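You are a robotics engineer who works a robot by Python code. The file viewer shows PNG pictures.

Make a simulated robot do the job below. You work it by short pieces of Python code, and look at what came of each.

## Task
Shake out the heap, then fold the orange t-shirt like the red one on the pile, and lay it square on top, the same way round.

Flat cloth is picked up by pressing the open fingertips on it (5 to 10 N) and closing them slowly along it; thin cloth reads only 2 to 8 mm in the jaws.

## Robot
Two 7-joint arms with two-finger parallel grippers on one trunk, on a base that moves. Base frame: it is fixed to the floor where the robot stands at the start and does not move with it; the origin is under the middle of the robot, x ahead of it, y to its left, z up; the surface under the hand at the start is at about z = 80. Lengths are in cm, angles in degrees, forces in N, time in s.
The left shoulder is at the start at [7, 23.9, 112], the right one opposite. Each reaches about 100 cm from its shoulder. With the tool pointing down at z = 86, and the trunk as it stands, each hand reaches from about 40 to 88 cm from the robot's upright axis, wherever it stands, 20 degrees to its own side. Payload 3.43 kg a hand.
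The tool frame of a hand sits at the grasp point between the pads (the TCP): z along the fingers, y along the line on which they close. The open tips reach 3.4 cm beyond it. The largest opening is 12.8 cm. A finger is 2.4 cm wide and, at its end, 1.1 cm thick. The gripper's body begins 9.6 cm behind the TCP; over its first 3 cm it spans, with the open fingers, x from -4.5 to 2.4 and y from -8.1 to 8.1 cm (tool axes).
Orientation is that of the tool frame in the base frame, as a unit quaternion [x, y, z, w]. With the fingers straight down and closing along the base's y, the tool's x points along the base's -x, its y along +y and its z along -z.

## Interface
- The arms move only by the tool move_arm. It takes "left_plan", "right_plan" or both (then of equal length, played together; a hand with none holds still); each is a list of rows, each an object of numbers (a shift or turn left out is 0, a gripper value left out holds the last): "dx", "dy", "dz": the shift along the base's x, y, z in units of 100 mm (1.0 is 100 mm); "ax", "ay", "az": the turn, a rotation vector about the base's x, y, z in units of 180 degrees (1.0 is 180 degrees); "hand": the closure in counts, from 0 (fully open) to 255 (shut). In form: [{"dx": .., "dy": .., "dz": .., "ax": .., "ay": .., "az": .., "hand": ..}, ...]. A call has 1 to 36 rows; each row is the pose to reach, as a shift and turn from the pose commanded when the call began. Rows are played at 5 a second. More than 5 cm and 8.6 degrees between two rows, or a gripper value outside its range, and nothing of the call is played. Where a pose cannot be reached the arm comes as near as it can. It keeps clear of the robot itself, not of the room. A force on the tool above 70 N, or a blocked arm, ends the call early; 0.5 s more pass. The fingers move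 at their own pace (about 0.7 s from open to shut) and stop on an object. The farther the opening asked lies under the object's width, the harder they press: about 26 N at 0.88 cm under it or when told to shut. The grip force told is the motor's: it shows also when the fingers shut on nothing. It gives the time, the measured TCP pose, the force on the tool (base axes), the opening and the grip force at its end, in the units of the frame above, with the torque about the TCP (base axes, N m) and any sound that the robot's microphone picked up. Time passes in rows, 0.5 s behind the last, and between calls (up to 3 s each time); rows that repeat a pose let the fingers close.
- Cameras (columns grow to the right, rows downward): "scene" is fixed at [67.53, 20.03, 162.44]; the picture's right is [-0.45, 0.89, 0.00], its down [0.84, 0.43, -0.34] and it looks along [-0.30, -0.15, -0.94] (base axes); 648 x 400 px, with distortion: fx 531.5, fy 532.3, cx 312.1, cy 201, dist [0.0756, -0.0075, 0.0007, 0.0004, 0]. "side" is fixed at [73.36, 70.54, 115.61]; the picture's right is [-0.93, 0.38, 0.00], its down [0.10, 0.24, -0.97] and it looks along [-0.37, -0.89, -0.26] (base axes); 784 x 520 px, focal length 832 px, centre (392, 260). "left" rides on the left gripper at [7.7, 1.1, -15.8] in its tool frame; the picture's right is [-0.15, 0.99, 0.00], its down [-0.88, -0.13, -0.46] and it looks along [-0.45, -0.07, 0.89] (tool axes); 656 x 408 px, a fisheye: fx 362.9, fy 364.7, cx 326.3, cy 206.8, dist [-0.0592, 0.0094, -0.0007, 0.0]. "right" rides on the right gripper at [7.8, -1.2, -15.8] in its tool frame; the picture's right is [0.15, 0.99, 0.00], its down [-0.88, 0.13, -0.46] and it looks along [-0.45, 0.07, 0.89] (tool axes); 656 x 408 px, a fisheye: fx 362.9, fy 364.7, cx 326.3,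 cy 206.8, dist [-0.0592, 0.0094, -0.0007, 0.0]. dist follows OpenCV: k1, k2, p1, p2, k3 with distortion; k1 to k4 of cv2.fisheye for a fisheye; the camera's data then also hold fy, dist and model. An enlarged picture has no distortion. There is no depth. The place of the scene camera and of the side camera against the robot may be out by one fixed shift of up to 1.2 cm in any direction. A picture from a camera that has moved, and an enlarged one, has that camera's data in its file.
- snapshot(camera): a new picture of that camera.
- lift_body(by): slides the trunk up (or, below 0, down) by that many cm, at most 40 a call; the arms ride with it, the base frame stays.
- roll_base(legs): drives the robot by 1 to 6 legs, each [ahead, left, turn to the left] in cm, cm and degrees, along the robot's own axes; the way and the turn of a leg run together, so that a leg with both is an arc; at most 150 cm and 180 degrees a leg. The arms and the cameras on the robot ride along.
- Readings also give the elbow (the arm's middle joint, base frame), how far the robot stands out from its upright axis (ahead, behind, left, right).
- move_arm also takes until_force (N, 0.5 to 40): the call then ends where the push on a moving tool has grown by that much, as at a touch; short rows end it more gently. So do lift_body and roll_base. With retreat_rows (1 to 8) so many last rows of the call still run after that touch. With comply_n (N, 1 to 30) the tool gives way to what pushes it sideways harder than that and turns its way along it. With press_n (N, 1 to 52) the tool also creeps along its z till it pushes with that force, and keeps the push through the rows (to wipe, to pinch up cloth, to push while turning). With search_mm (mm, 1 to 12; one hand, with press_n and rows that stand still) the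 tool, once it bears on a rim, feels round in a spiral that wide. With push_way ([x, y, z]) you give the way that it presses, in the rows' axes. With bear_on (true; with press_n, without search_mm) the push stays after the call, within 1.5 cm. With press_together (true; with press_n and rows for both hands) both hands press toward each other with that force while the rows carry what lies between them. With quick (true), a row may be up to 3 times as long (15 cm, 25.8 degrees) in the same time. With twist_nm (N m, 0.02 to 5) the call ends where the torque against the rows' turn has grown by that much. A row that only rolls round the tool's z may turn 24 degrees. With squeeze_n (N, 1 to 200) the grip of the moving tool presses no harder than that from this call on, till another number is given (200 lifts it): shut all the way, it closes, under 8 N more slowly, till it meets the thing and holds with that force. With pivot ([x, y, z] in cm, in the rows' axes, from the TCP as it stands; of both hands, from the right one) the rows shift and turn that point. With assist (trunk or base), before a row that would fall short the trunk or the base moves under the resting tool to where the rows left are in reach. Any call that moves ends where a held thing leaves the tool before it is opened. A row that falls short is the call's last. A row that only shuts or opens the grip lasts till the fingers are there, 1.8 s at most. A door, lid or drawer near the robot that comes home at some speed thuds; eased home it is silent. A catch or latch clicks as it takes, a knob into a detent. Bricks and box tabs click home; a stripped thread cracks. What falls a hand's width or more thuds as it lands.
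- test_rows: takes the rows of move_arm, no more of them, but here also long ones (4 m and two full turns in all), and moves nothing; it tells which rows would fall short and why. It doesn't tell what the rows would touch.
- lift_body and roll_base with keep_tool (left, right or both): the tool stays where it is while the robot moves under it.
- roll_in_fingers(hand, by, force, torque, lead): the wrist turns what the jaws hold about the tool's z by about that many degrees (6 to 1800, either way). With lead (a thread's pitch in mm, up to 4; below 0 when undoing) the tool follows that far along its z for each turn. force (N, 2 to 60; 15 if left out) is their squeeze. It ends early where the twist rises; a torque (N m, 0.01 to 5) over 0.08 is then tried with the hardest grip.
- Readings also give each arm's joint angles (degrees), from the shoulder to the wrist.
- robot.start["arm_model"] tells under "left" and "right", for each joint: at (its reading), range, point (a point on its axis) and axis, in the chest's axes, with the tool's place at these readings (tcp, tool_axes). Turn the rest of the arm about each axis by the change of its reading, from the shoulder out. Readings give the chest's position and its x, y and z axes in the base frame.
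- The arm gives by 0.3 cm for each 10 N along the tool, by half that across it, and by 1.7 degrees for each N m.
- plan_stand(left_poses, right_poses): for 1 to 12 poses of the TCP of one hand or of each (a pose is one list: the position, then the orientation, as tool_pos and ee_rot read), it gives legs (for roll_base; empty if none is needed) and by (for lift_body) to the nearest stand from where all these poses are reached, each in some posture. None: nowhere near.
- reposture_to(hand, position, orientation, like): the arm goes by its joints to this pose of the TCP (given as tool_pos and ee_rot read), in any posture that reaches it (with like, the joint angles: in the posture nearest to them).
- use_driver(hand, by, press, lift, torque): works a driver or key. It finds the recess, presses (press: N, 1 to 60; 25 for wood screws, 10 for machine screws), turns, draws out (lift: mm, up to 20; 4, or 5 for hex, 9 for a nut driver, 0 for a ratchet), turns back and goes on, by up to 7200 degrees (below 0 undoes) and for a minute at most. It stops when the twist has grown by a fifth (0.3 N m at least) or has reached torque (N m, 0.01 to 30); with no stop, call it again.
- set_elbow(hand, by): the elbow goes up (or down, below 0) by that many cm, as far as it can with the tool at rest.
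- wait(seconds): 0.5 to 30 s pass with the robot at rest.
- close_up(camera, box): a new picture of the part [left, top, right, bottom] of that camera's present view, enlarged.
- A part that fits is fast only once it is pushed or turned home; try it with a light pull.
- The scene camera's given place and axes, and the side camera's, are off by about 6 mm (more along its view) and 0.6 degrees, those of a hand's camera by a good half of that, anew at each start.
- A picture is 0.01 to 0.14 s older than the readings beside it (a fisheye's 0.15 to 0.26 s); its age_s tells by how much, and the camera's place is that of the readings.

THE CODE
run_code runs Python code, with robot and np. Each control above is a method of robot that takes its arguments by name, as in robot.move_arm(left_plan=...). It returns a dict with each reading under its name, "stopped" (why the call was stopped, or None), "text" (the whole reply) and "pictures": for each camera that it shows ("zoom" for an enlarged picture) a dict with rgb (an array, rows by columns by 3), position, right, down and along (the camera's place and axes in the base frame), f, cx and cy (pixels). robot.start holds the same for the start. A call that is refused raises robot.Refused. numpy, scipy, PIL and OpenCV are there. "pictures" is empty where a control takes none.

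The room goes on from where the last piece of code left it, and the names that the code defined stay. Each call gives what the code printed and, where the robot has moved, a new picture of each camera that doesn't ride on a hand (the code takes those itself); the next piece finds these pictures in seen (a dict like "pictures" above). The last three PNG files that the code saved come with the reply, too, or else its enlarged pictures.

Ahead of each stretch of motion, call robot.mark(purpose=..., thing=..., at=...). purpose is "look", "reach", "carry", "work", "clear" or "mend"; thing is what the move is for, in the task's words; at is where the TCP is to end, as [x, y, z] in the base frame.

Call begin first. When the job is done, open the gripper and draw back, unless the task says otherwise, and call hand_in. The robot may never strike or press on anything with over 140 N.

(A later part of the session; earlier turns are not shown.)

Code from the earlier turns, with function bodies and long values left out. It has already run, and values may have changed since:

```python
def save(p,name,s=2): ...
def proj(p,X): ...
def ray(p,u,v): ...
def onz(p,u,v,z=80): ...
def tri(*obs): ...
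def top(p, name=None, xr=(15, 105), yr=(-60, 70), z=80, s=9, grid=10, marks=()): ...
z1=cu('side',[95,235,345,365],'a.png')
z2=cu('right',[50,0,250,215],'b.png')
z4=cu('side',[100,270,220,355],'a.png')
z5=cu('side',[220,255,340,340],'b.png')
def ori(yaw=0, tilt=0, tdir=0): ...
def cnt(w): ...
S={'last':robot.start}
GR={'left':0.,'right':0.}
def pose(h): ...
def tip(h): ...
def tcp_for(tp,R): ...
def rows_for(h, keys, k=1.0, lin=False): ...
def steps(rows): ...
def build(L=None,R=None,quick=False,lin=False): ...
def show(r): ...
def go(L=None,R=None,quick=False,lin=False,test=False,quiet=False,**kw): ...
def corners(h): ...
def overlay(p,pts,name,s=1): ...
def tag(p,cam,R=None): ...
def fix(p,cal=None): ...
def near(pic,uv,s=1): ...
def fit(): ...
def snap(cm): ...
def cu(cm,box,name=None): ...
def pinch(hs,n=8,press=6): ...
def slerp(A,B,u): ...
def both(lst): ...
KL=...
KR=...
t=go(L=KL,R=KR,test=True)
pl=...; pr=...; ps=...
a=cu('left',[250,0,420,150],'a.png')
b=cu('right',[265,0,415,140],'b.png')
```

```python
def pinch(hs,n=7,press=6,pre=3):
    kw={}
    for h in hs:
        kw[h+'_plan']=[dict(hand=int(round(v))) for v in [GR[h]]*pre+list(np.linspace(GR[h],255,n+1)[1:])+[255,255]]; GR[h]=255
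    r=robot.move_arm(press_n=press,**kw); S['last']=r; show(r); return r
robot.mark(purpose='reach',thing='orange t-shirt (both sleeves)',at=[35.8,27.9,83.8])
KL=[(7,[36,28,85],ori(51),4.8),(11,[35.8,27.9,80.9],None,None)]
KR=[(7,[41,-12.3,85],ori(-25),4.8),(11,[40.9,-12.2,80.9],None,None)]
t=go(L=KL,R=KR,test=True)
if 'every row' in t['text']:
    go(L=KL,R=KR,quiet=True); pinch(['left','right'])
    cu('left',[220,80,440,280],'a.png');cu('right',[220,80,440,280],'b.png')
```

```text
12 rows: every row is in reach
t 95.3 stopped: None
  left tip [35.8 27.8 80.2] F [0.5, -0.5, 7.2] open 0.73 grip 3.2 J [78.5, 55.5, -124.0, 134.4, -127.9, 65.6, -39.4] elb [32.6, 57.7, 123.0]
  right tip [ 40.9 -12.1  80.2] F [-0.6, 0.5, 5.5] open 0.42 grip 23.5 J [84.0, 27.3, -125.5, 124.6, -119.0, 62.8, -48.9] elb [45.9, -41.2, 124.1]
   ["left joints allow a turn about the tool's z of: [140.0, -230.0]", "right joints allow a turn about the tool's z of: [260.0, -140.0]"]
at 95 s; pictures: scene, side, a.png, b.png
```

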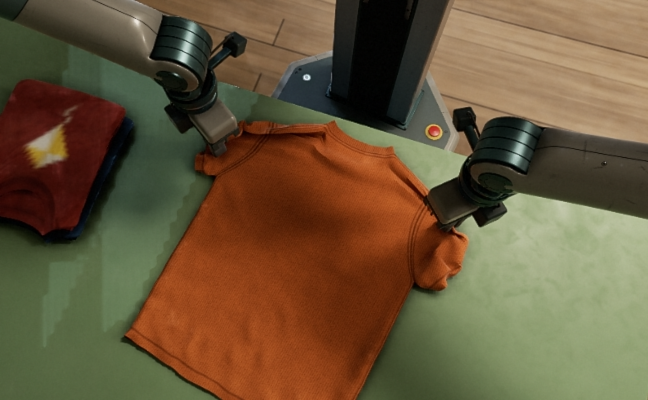

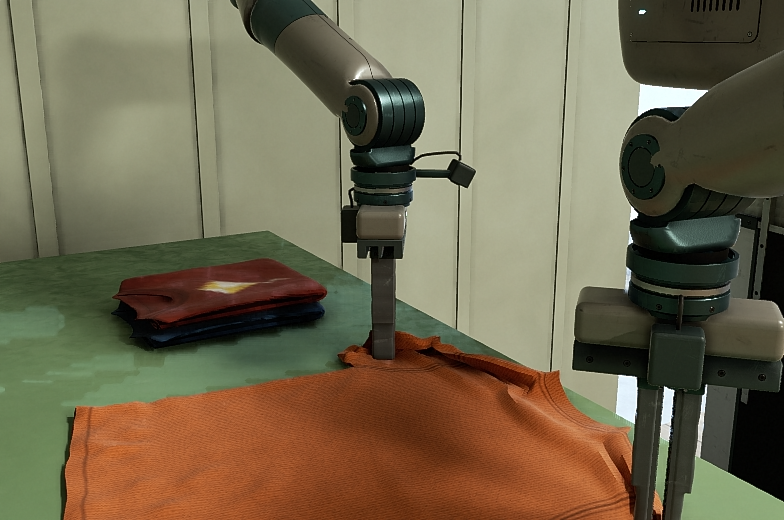

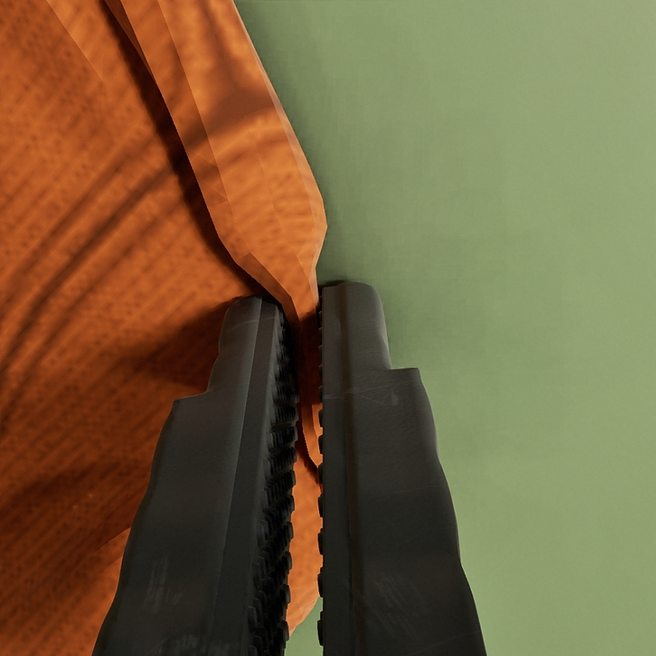

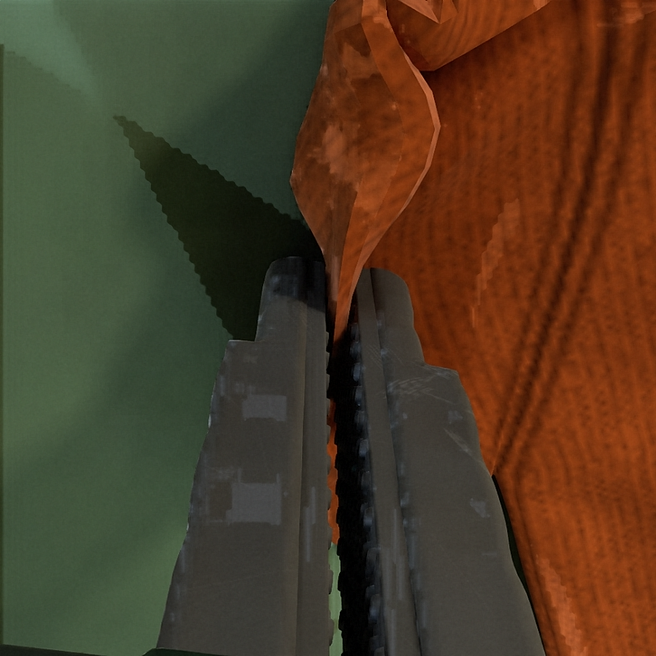

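```python
robot.mark(purpose='work',thing='orange t-shirt (straighten the sleeves)',at=[36.5,27.3,84.6])
KL=[(5,[38,28.2,87],None,None),(7,[38,28.5,87],None,None),(12,[36.5,27.2,81.3],None,None)]
KR=[(5,[41.6,-12,85.5],ori(-45),None),(7,[41.6,-11.8,85.5],ori(-50),None),(12,[40.2,-13,81.2],ori(-52),None)]
go(L=KL,R=KR)
cu('scene',[380,170,500,305],'a.png');cu('scene',[170,100,300,195],'b.png')
```

```text
t 98.5 stopped: None
  left tip [36.4 27.2 81.1] F [0.3, 0.1, 0.3] open 0.24 grip 22.7 J [78.9, 55.0, -122.5, 134.7, -126.1, 66.8, -40.1] elb [33.0, 57.5, 123.2]
  right tip [ 40.2 -13.1  81. ] F [0.3, 0.3, 0.1] open 0.38 grip 23.4 J [81.3, 30.4, -121.2, 126.7, -119.1, 67.5, -23.8] elb [44.7, -43.2, 122.6]
   ["left joints allow a turn about the tool's z of: [140.0, -230.0]", "right joints allow a turn about the tool's z of: [230.0, -160.0]"]
at 98 s; pictures: scene, side, a.png, b.png
```

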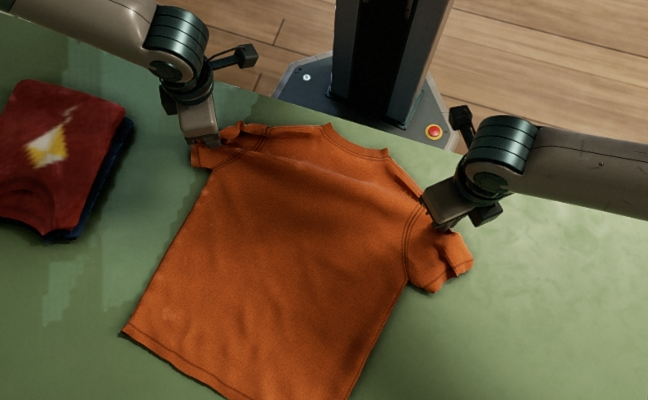

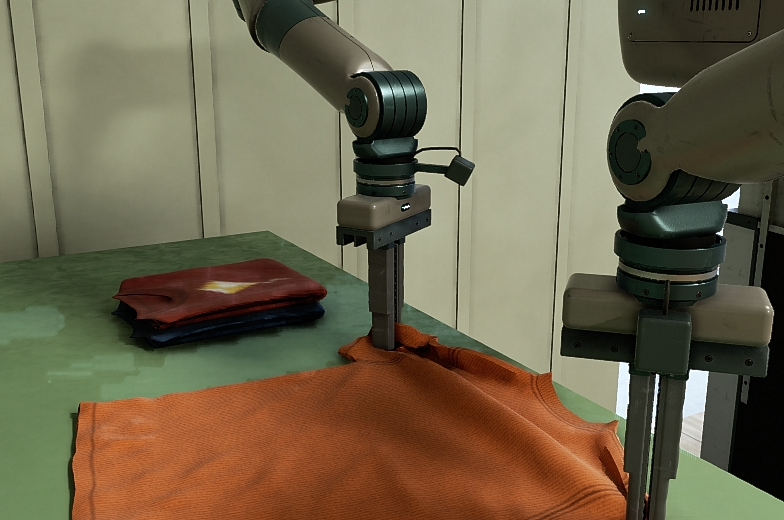

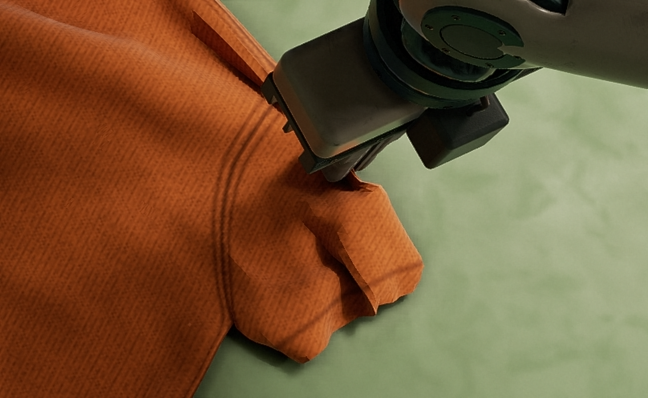

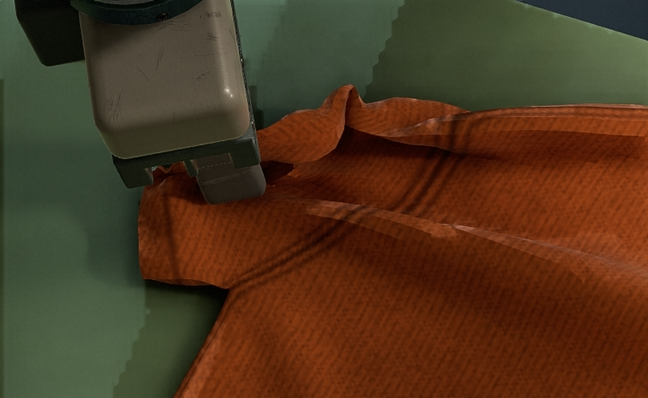

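```python
robot.mark(purpose='clear',thing='orange t-shirt (let go of the sleeves)',at=[35,29,95])
KL=[(3,[36.0,27.5,80.9],None,3),(7,[33,30,80.9],None,3.5),(12,[35,29,92],None,4.8)]
KR=[(3,[39.8,-13.3,80.8],None,3),(8,[35.2,-16.8,80.8],None,3.5),(12,[39,-17,92],None,4.8)]
go(L=KL,R=KR)
ps=snap('scene');top(ps,'a.png',xr=(22,82),yr=(-22,40),s=15,z=80.3,grid=5);pr=snap('right');save(pr,'b.png')
```

```text
t 101.2 stopped: None
  left tip [34.7 29.3 89.7] F [0.2, 0.4, -0.5] open 4.65 grip 0.0 J [88.7, 62.6, -119.6, 144.4, -116.2, 73.2, -42.9] elb [29.2, 60.7, 128.0]
  right tip [ 38.4 -16.9  90. ] F [-0.2, -0.3, -0.5] open 4.58 grip 0.1 J [91.6, 38.1, -119.7, 138.5, -111.7, 70.6, -24.2] elb [42.5, -48.1, 129.5]
   ['left hand out of reach, approached as far as the arm can: row 11 (row 11: joint 4 at its end (1 is at the shoulder); short by 0.9 cm and 0.0 degrees)', "left joints allow a turn about the tool's z of: [130.0, -220.0]", "right joints allow a turn about the tool's z of: [210.0, -160.0]"]
at 101 s; pictures: scene, side, a.png, b.png
```

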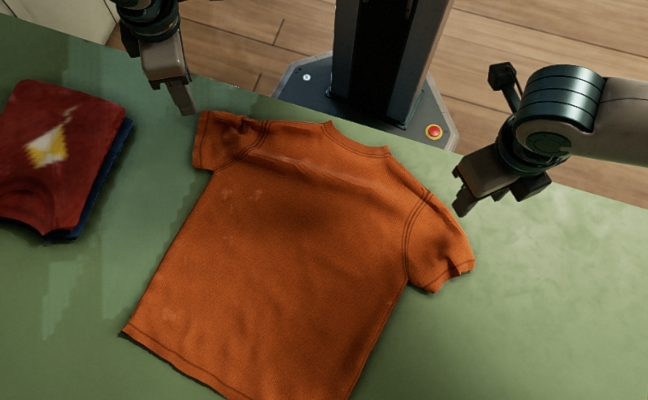

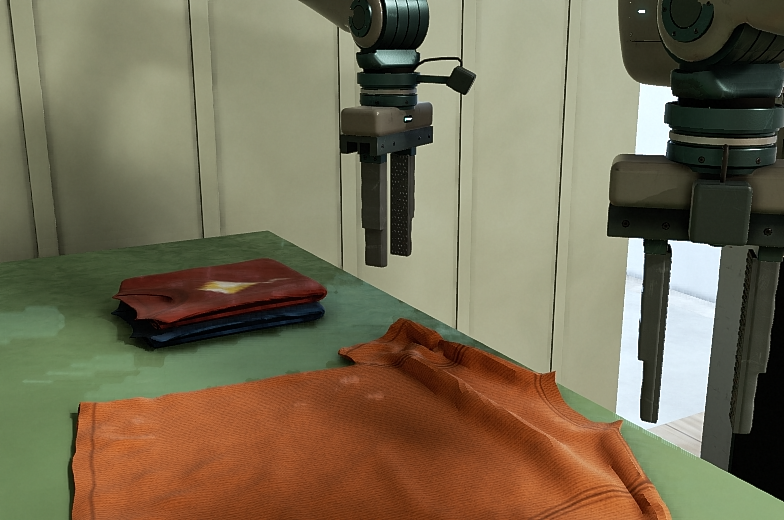

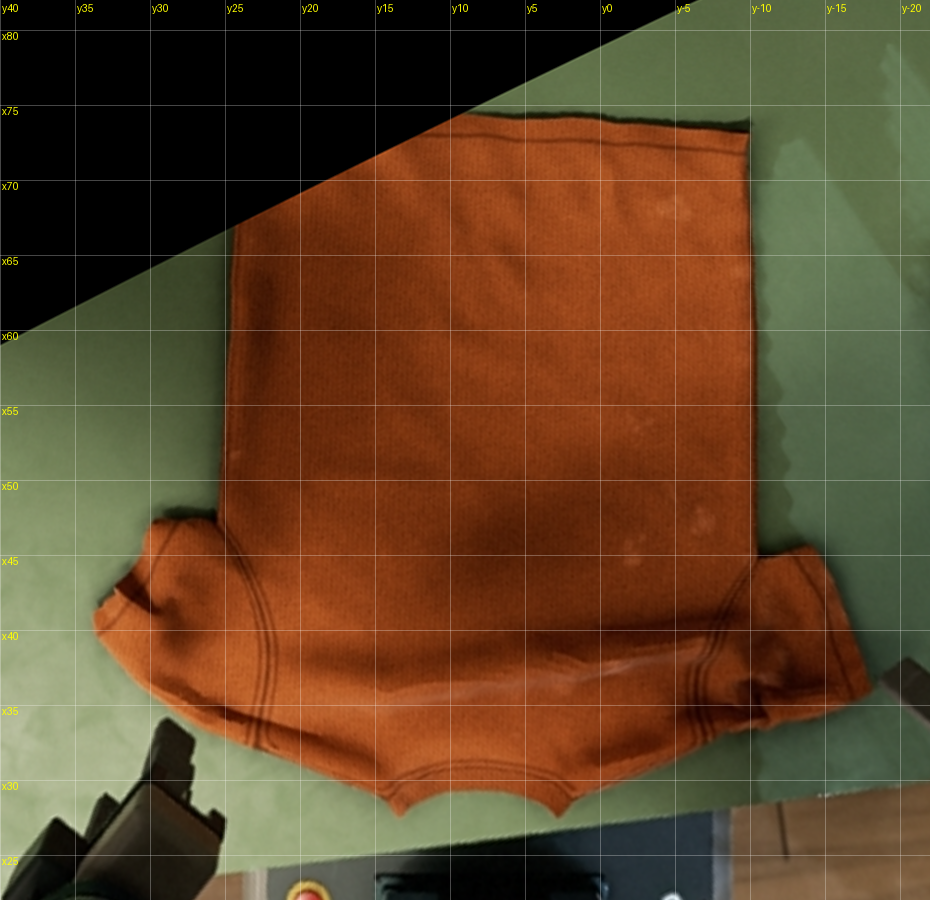

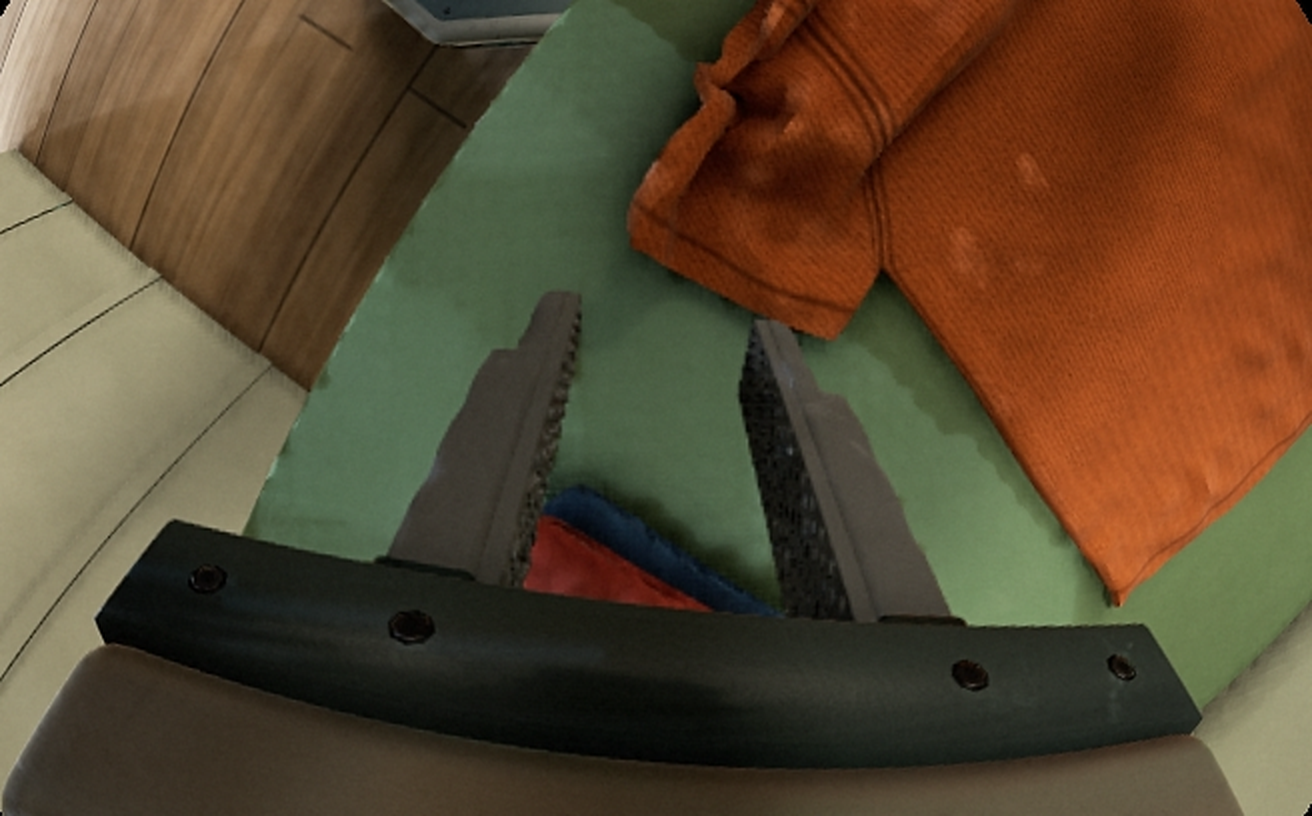

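```python
z3b=cu('scene',[0,65,160,260])
top(fix(z2),'a.png',xr=(38,72),yr=(-52,-18),s=24,z=83.2,grid=2);top(z3b,'b.png',xr=(38,72),yr=(-52,-18),s=24,z=83.2,grid=2)
Z1=fix(z1);Z4=fix(z4);Z5=fix(z5)
for nm,pic,u,v in[('red hem corner',Z4,400,362),('blue hem corner',Z4,355,480),('red fold',Z5,681,230),('blue fold',Z5,665,345)]:
    o,dd=ray(pic,u,v); print(nm,[(o+dd*(y-o[1])/dd[1]).round(1) for y in(-23,-24.5,-26,-27.5)])
```

```text
red hem corner [array([ 63.8, -23. ,  82.9]), array([ 63.6, -24.5,  82.4]), array([ 63.5, -26. ,  81.8]), array([ 63.3, -27.5,  81.3])]
blue hem corner [array([ 64.7, -23. ,  80.7]), array([ 64.6, -24.5,  80.1]), array([ 64.5, -26. ,  79.6]), array([ 64.3, -27.5,  79. ])]
red fold [array([ 44. , -23. ,  84.9]), array([ 43.5, -24.5,  84.4]), array([ 43. , -26. ,  83.9]), array([ 42.6, -27.5,  83.4])]
blue fold [array([ 44.4, -23. ,  82.5]), array([ 43.9, -24.5,  82. ]), array([ 43.4, -26. ,  81.5]), array([ 43. , -27.5,  81. ])]
at 101 s; pictures: a.png, b.png
```

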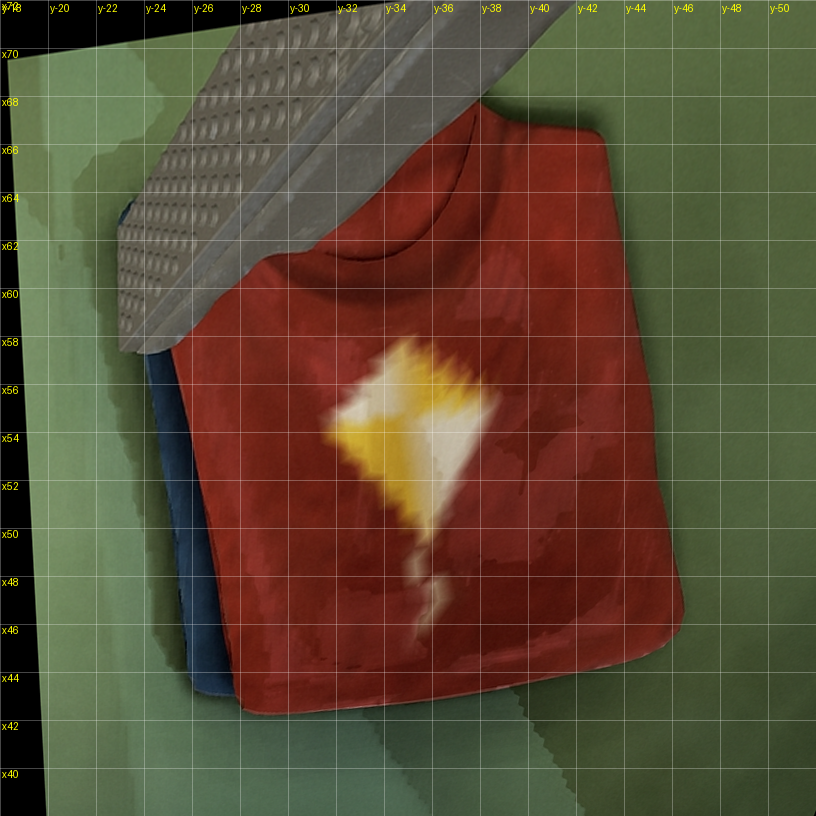

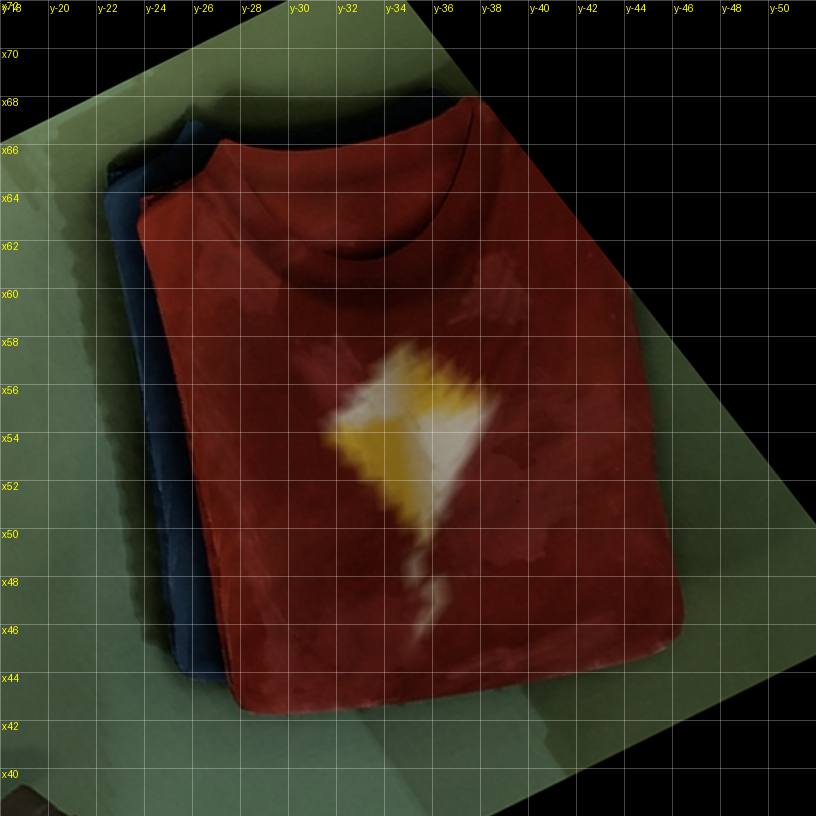

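```python
KL=[(4,[39,22,91],ori(47),4),(15,[40.65,-15.3,85],ori(23),4)]
KR=[(3,[45,-17,91],ori(-42),4),(12,[70.7,-9.2,85],ori(0),4),(15,None,None,None)]
t=go(L=KL,R=KR,test=True)
if 'every row' in t['text']:
    robot.mark(purpose='reach',thing='orange t-shirt (right side: hem corner and sleeve)',at=[70.7,-9.2,83.7])
    go(L=KL,R=KR)
    a=cu('left',[200,40,460,280]);b=cu('right',[200,40,460,280])
    top(a,'a.png',xr=(32,50),yr=(-24,-6),s=36,z=80.5,grid=2);top(b,'b.png',xr=(62,80),yr=(-18,0),s=36,z=80.4,grid=2)
```

```text
15 rows: every row is in reach
t 105.5 stopped: None
  left tip [ 40.7 -15.3  85. ] F [0.3, 0.7, -0.1] open 4.13 grip 0.0 J [80.1, -6.4, -108.6, 100.7, -103.8, 75.2, -46.4] elb [48.4, 16.1, 121.7]
  right tip [70.7 -9.2 84.9] F [-0.3, -0.4, 0.3] open 4.2 grip 0.0 J [85.7, 14.6, -112.8, 68.2, -85.2, 66.3, -126.3] elb [49.0, -31.8, 125.6]
   ["left joints allow a turn about the tool's z of: [120.0, -240.0]", "right joints allow a turn about the tool's z of: [310.0, -40.0]"]
at 106 s; pictures: scene, side, a.png, b.png
```

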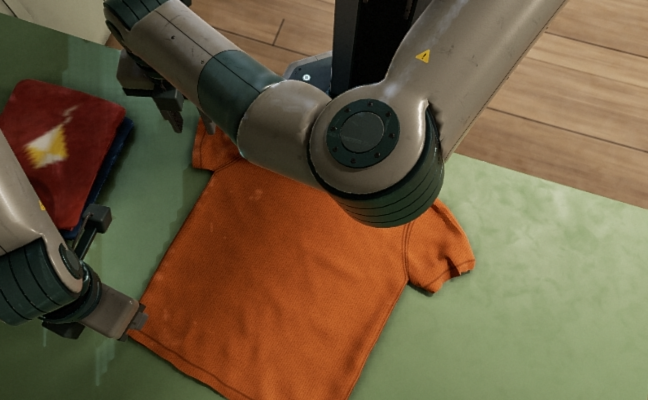

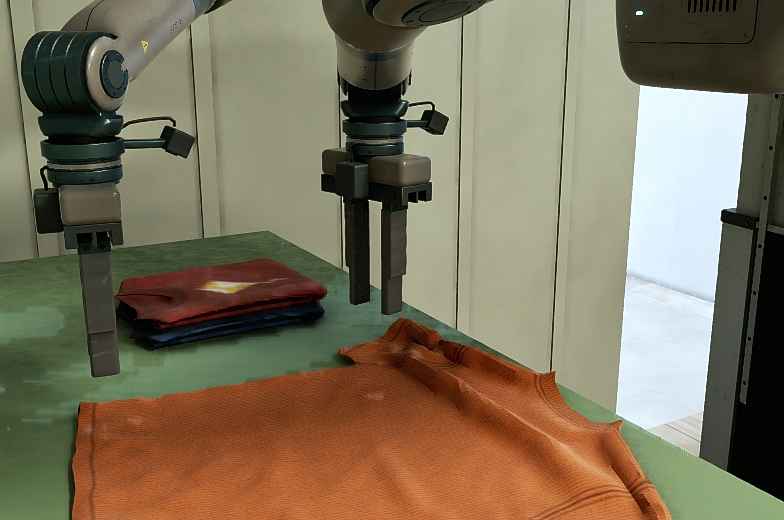

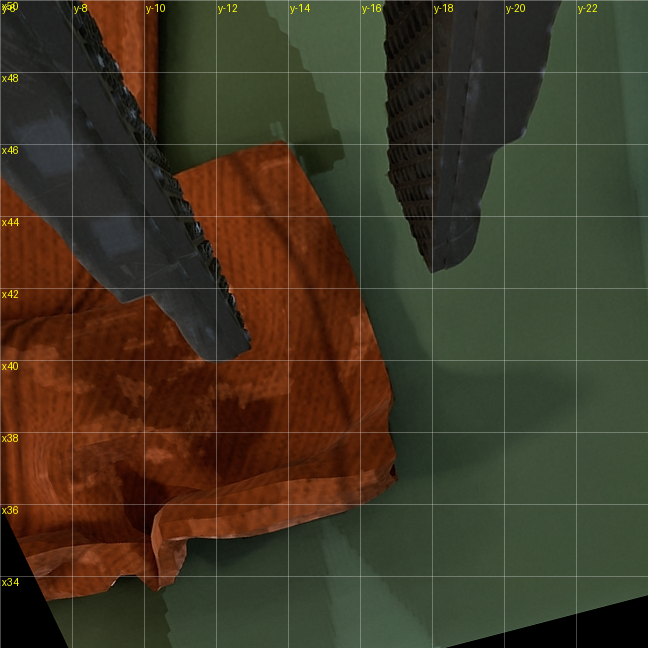

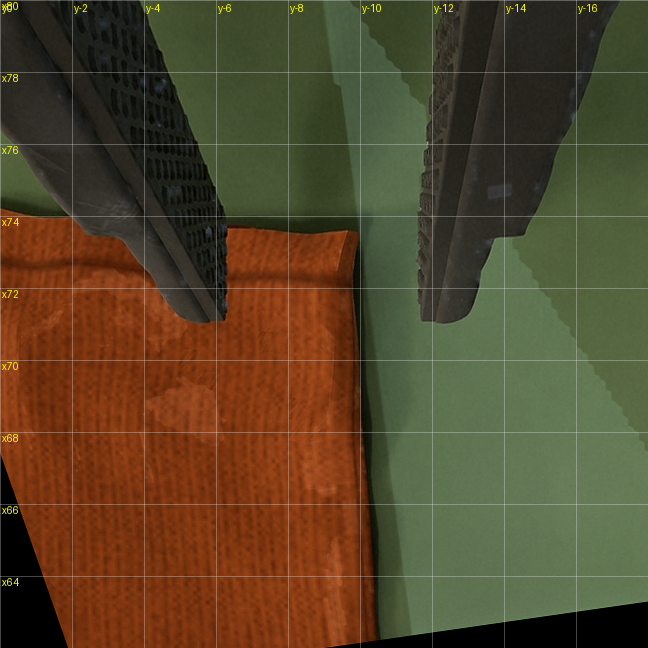

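```python
def pinch2(sh,n=7,press=6,pre=3):
    # sh: hand -> horizontal shift (cm) made while the jaws close
    kw={}
    for h,s in sh.items():
        us=[0]*pre+list(np.linspace(0,1,n+1)[1:])+[1,1,1]
        kw[h+'_plan']=[dict(dx=float(s[0]*u/10),dy=float(s[1]*u/10),hand=int(round(GR[h]+(255-GR[h])*u))) for u in us]; GR[h]=255
    r=robot.move_arm(press_n=press,**kw); S['last']=r; show(r); return r
go(L=[(4,[40.7,-15.5,80.8],None,None)],R=[(4,[70.8,-9.3,80.8],None,None)],quiet=True)
pinch2({'left':np.array([-0.39,0.92])*1.6,'right':np.array([0,1.6])})
a=cu('left',[220,80,440,280],'a.png');b=cu('right',[220,80,440,280],'b.png')
```

```text
t 109.6 stopped: None
  left tip [ 40.1 -14.1  80.2] F [0.7, -1.5, 5.2] open 0.35 grip 26.2 J [76.1, -5.5, -112.2, 99.2, -107.9, 72.4, -47.0] elb [47.8, 16.9, 118.6]
  right tip [70.8 -7.8 80.2] F [-0.3, -2.7, 5.7] open 0.32 grip 26.2 J [81.0, 11.2, -112.9, 61.6, -86.4, 64.1, -128.3] elb [48.9, -29.3, 122.0]
   ["left joints allow a turn about the tool's z of: [130.0, -250.0]", "right joints allow a turn about the tool's z of: [300.0, -40.0]"]
at 110 s; pictures: scene, side, a.png, b.png
```

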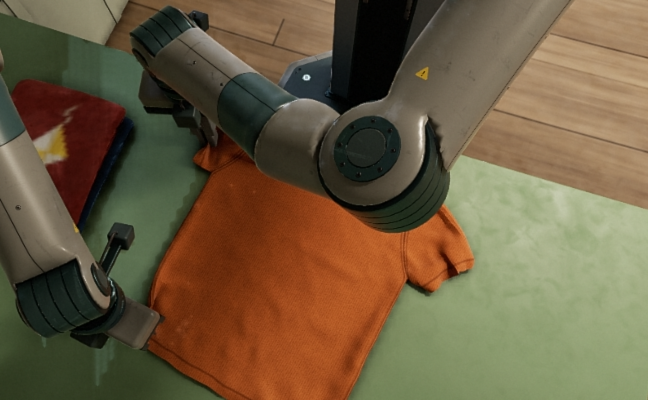

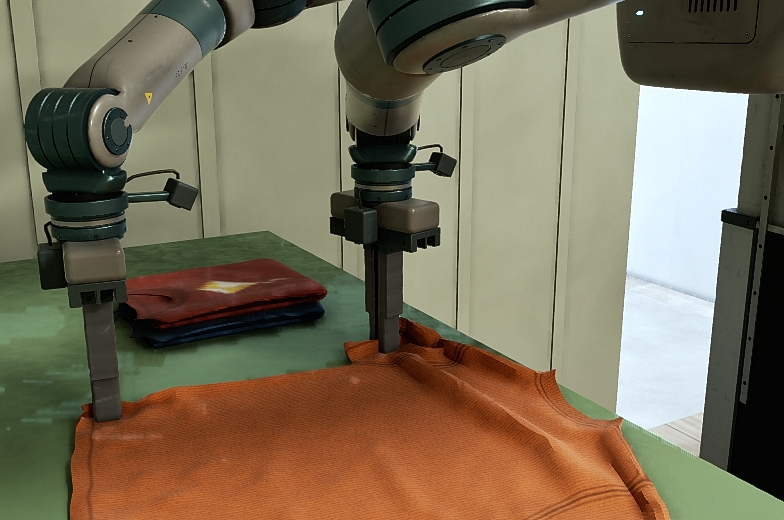

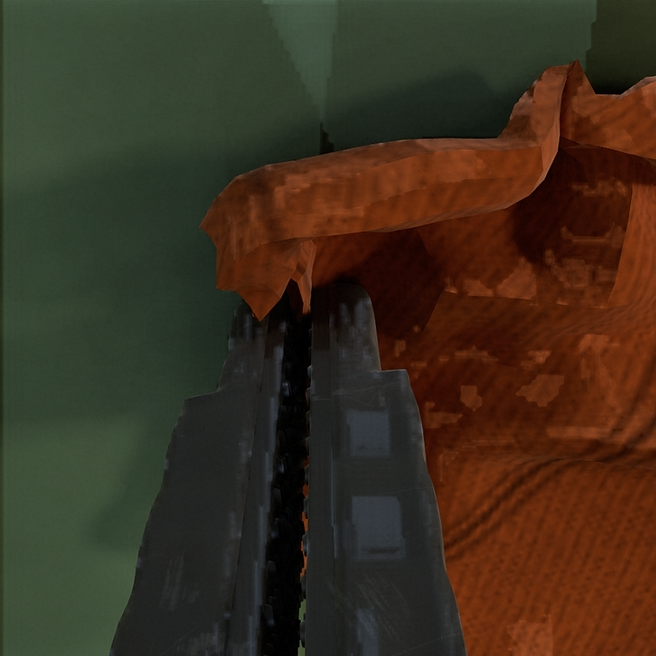

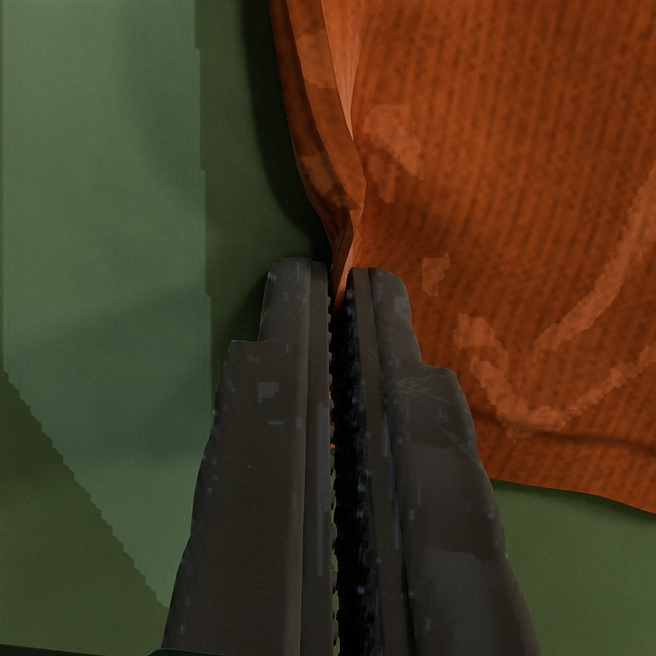

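```python
def arc(p0,p1,hgt,R_of,N=16,nk=6):
    K=[]
    for i in range(1,nk+1):
        u=i/nk; th=np.pi*u; w=(1-np.cos(th))/2; p=np.array(p0,float)*(1-w)+np.array(p1,float)*w; p[2]+=hgt*np.sin(th)
        K.append((N*u,p,R_of(u),None))
    return K
ramp=lambda u:np.clip((u-0.3)/0.7,0,1)
KL=arc(tip('left'),[40.5,9.6,81.9],9.5,lambda u:ori(23-46*u,22*ramp(u),-90),18)
KR=arc(tip('right'),[70.9,1.7,81.5],4.0,lambda u:ori(0,22*ramp(u),-90),18)
t=go(L=KL,R=KR,test=True)
if 'every row' in t['text']:
    robot.mark(purpose='work',thing='orange t-shirt (fold the right side in)',at=[70.9,3,84.7])
    go(L=KL,R=KR)
    top(snap('scene'),'a.png',xr=(22,82),yr=(-22,40),s=15,z=80.8,grid=5);save(snap('right'),'b.png');save(snap('left'),'c.png')
```

```text
18 rows: every row is in reach
t 115.0 stopped: None
  left tip [40.5  9.5 81.6] F [1.5, 0.6, -0.2] open 0.32 grip 26.7 J [78.7, 41.0, -120.5, 127.4, -125.2, 44.9, -105.5] elb [40.2, 49.9, 121.7]
  right tip [71.1  2.1 81.2] F [-0.8, 0.4, 1.3] open 0.32 grip 26.1 J [73.9, -21.7, -119.8, 16.4, -88.5, 83.1, -137.3] elb [43.8, -5.5, 117.7]
   ["left joints allow a turn about the tool's z of: [90.0, -330.0]", "right joints allow a turn about the tool's z of: [0.0, -30.0]"]
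at 115 s; pictures: scene, side, a.png, b.png, c.png
```

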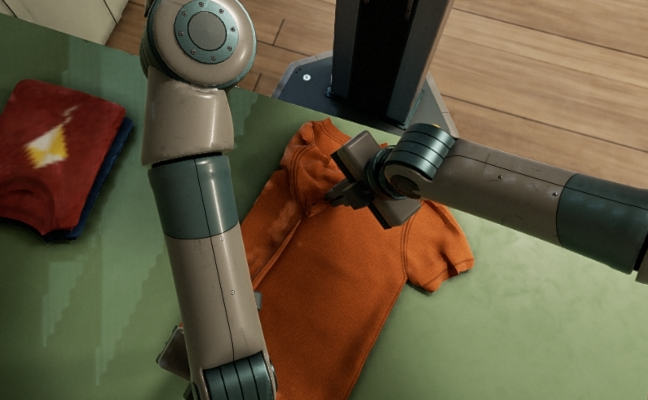

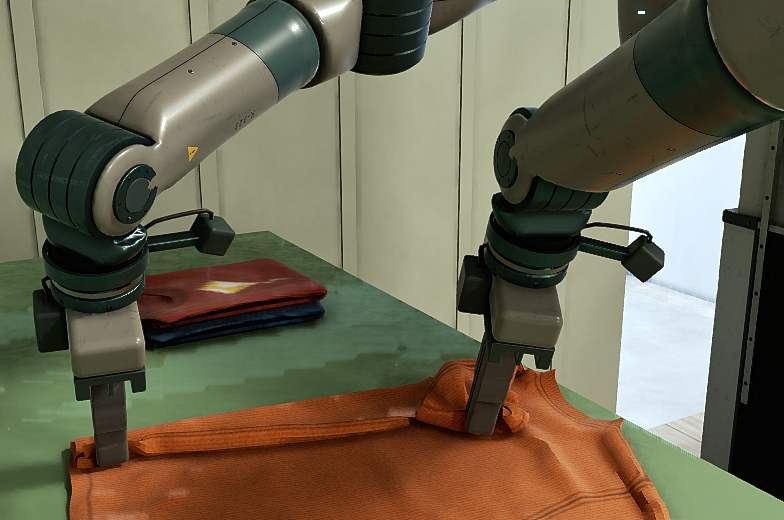

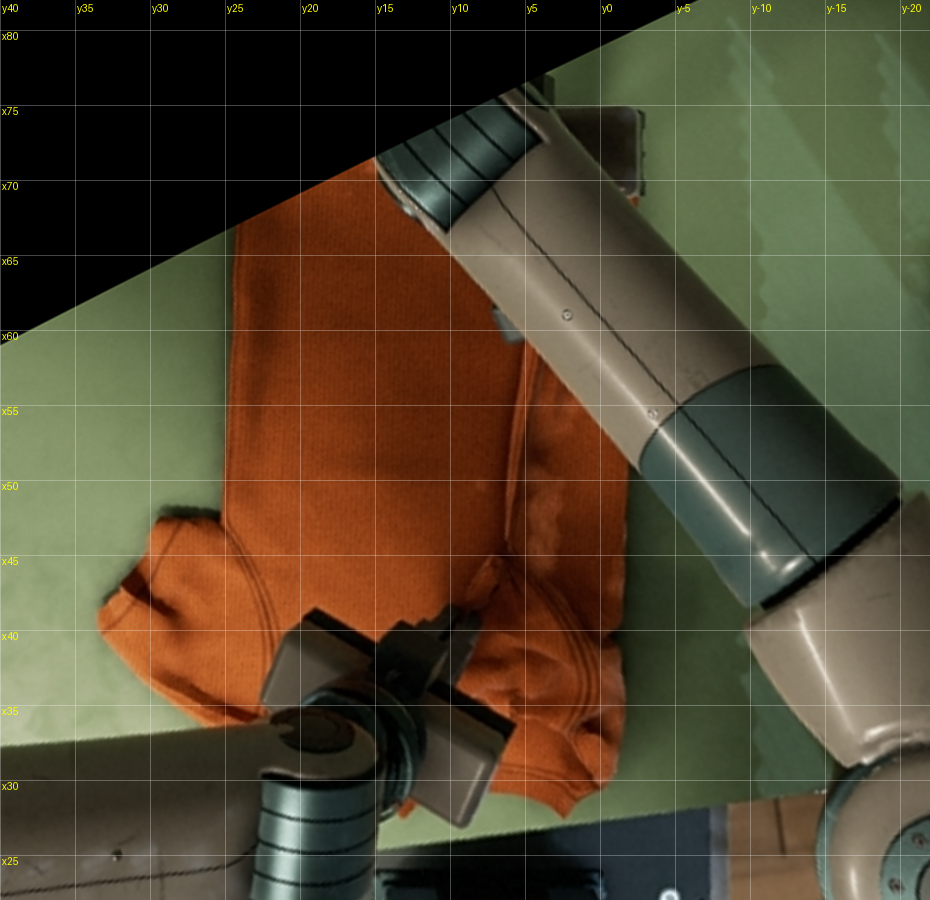

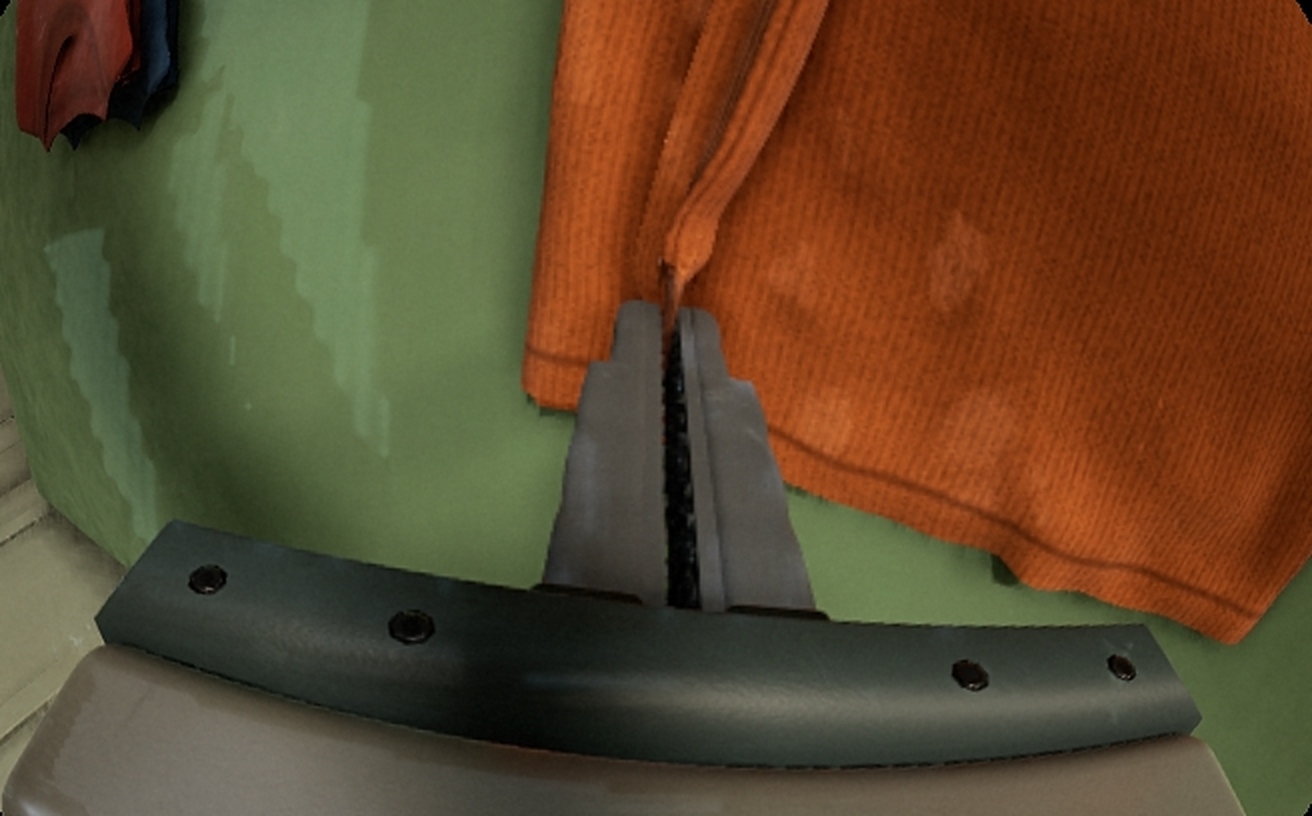

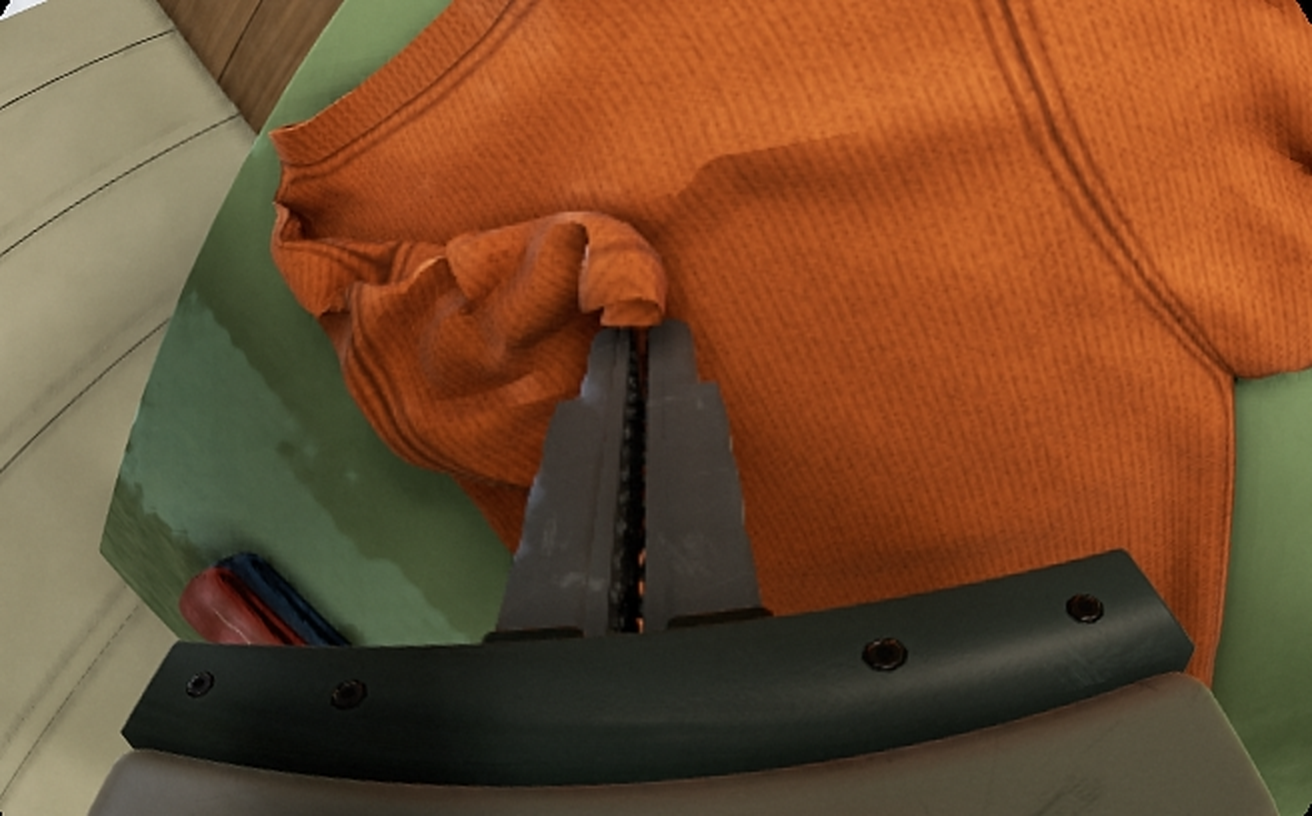

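```python
KL=[(3,[41.0,11,81.8],ori(-23,18,-90),3),(7,[42,14.5,81.6],ori(-23,8,-90),3.3),(13,[47,22,92],ori(-10),4)]
KR=[(3,[71,3.5,81.4],ori(0,15,-90),3),(7,[71,6.6,81.2],ori(0,4,-90),3.3),(13,[66,0,92],ori(-5),4)]
t=go(L=KL,R=KR,test=True)
if 'every row' in t['text']:
    robot.mark(purpose='clear',thing='orange t-shirt (let go of the right flap)',at=[66,0,95.4])
    go(L=KL,R=KR)
    top(snap('scene'),'a.png',xr=(22,82),yr=(-22,40),s=15,z=80.8,grid=5);pr=snap('right');pl=snap('left');save(pr,'b.png');save(pl,'c.png')
```

```text
13 rows: every row is in reach
t 118.8 stopped: None
  left tip [47.  22.1 92. ] F [-0.2, -0.2, -0.5] open 3.92 grip 0.1 J [100.1, 43.7, -122.6, 126.7, -100.1, 65.5, -107.1] elb [39.7, 51.5, 133.9]
  right tip [65.7 -0.3 92.1] F [0.1, 0.1, 0.0] open 3.92 grip 0.0 J [92.1, 9.9, -110.8, 78.3, -84.0, 70.6, -108.1] elb [49.7, -28.3, 130.3]
   ["left joints allow a turn about the tool's z of: [70.0, -280.0]", "right joints allow a turn about the tool's z of: [290.0, -60.0]"]
at 119 s; pictures: scene, side, a.png, b.png, c.png
```

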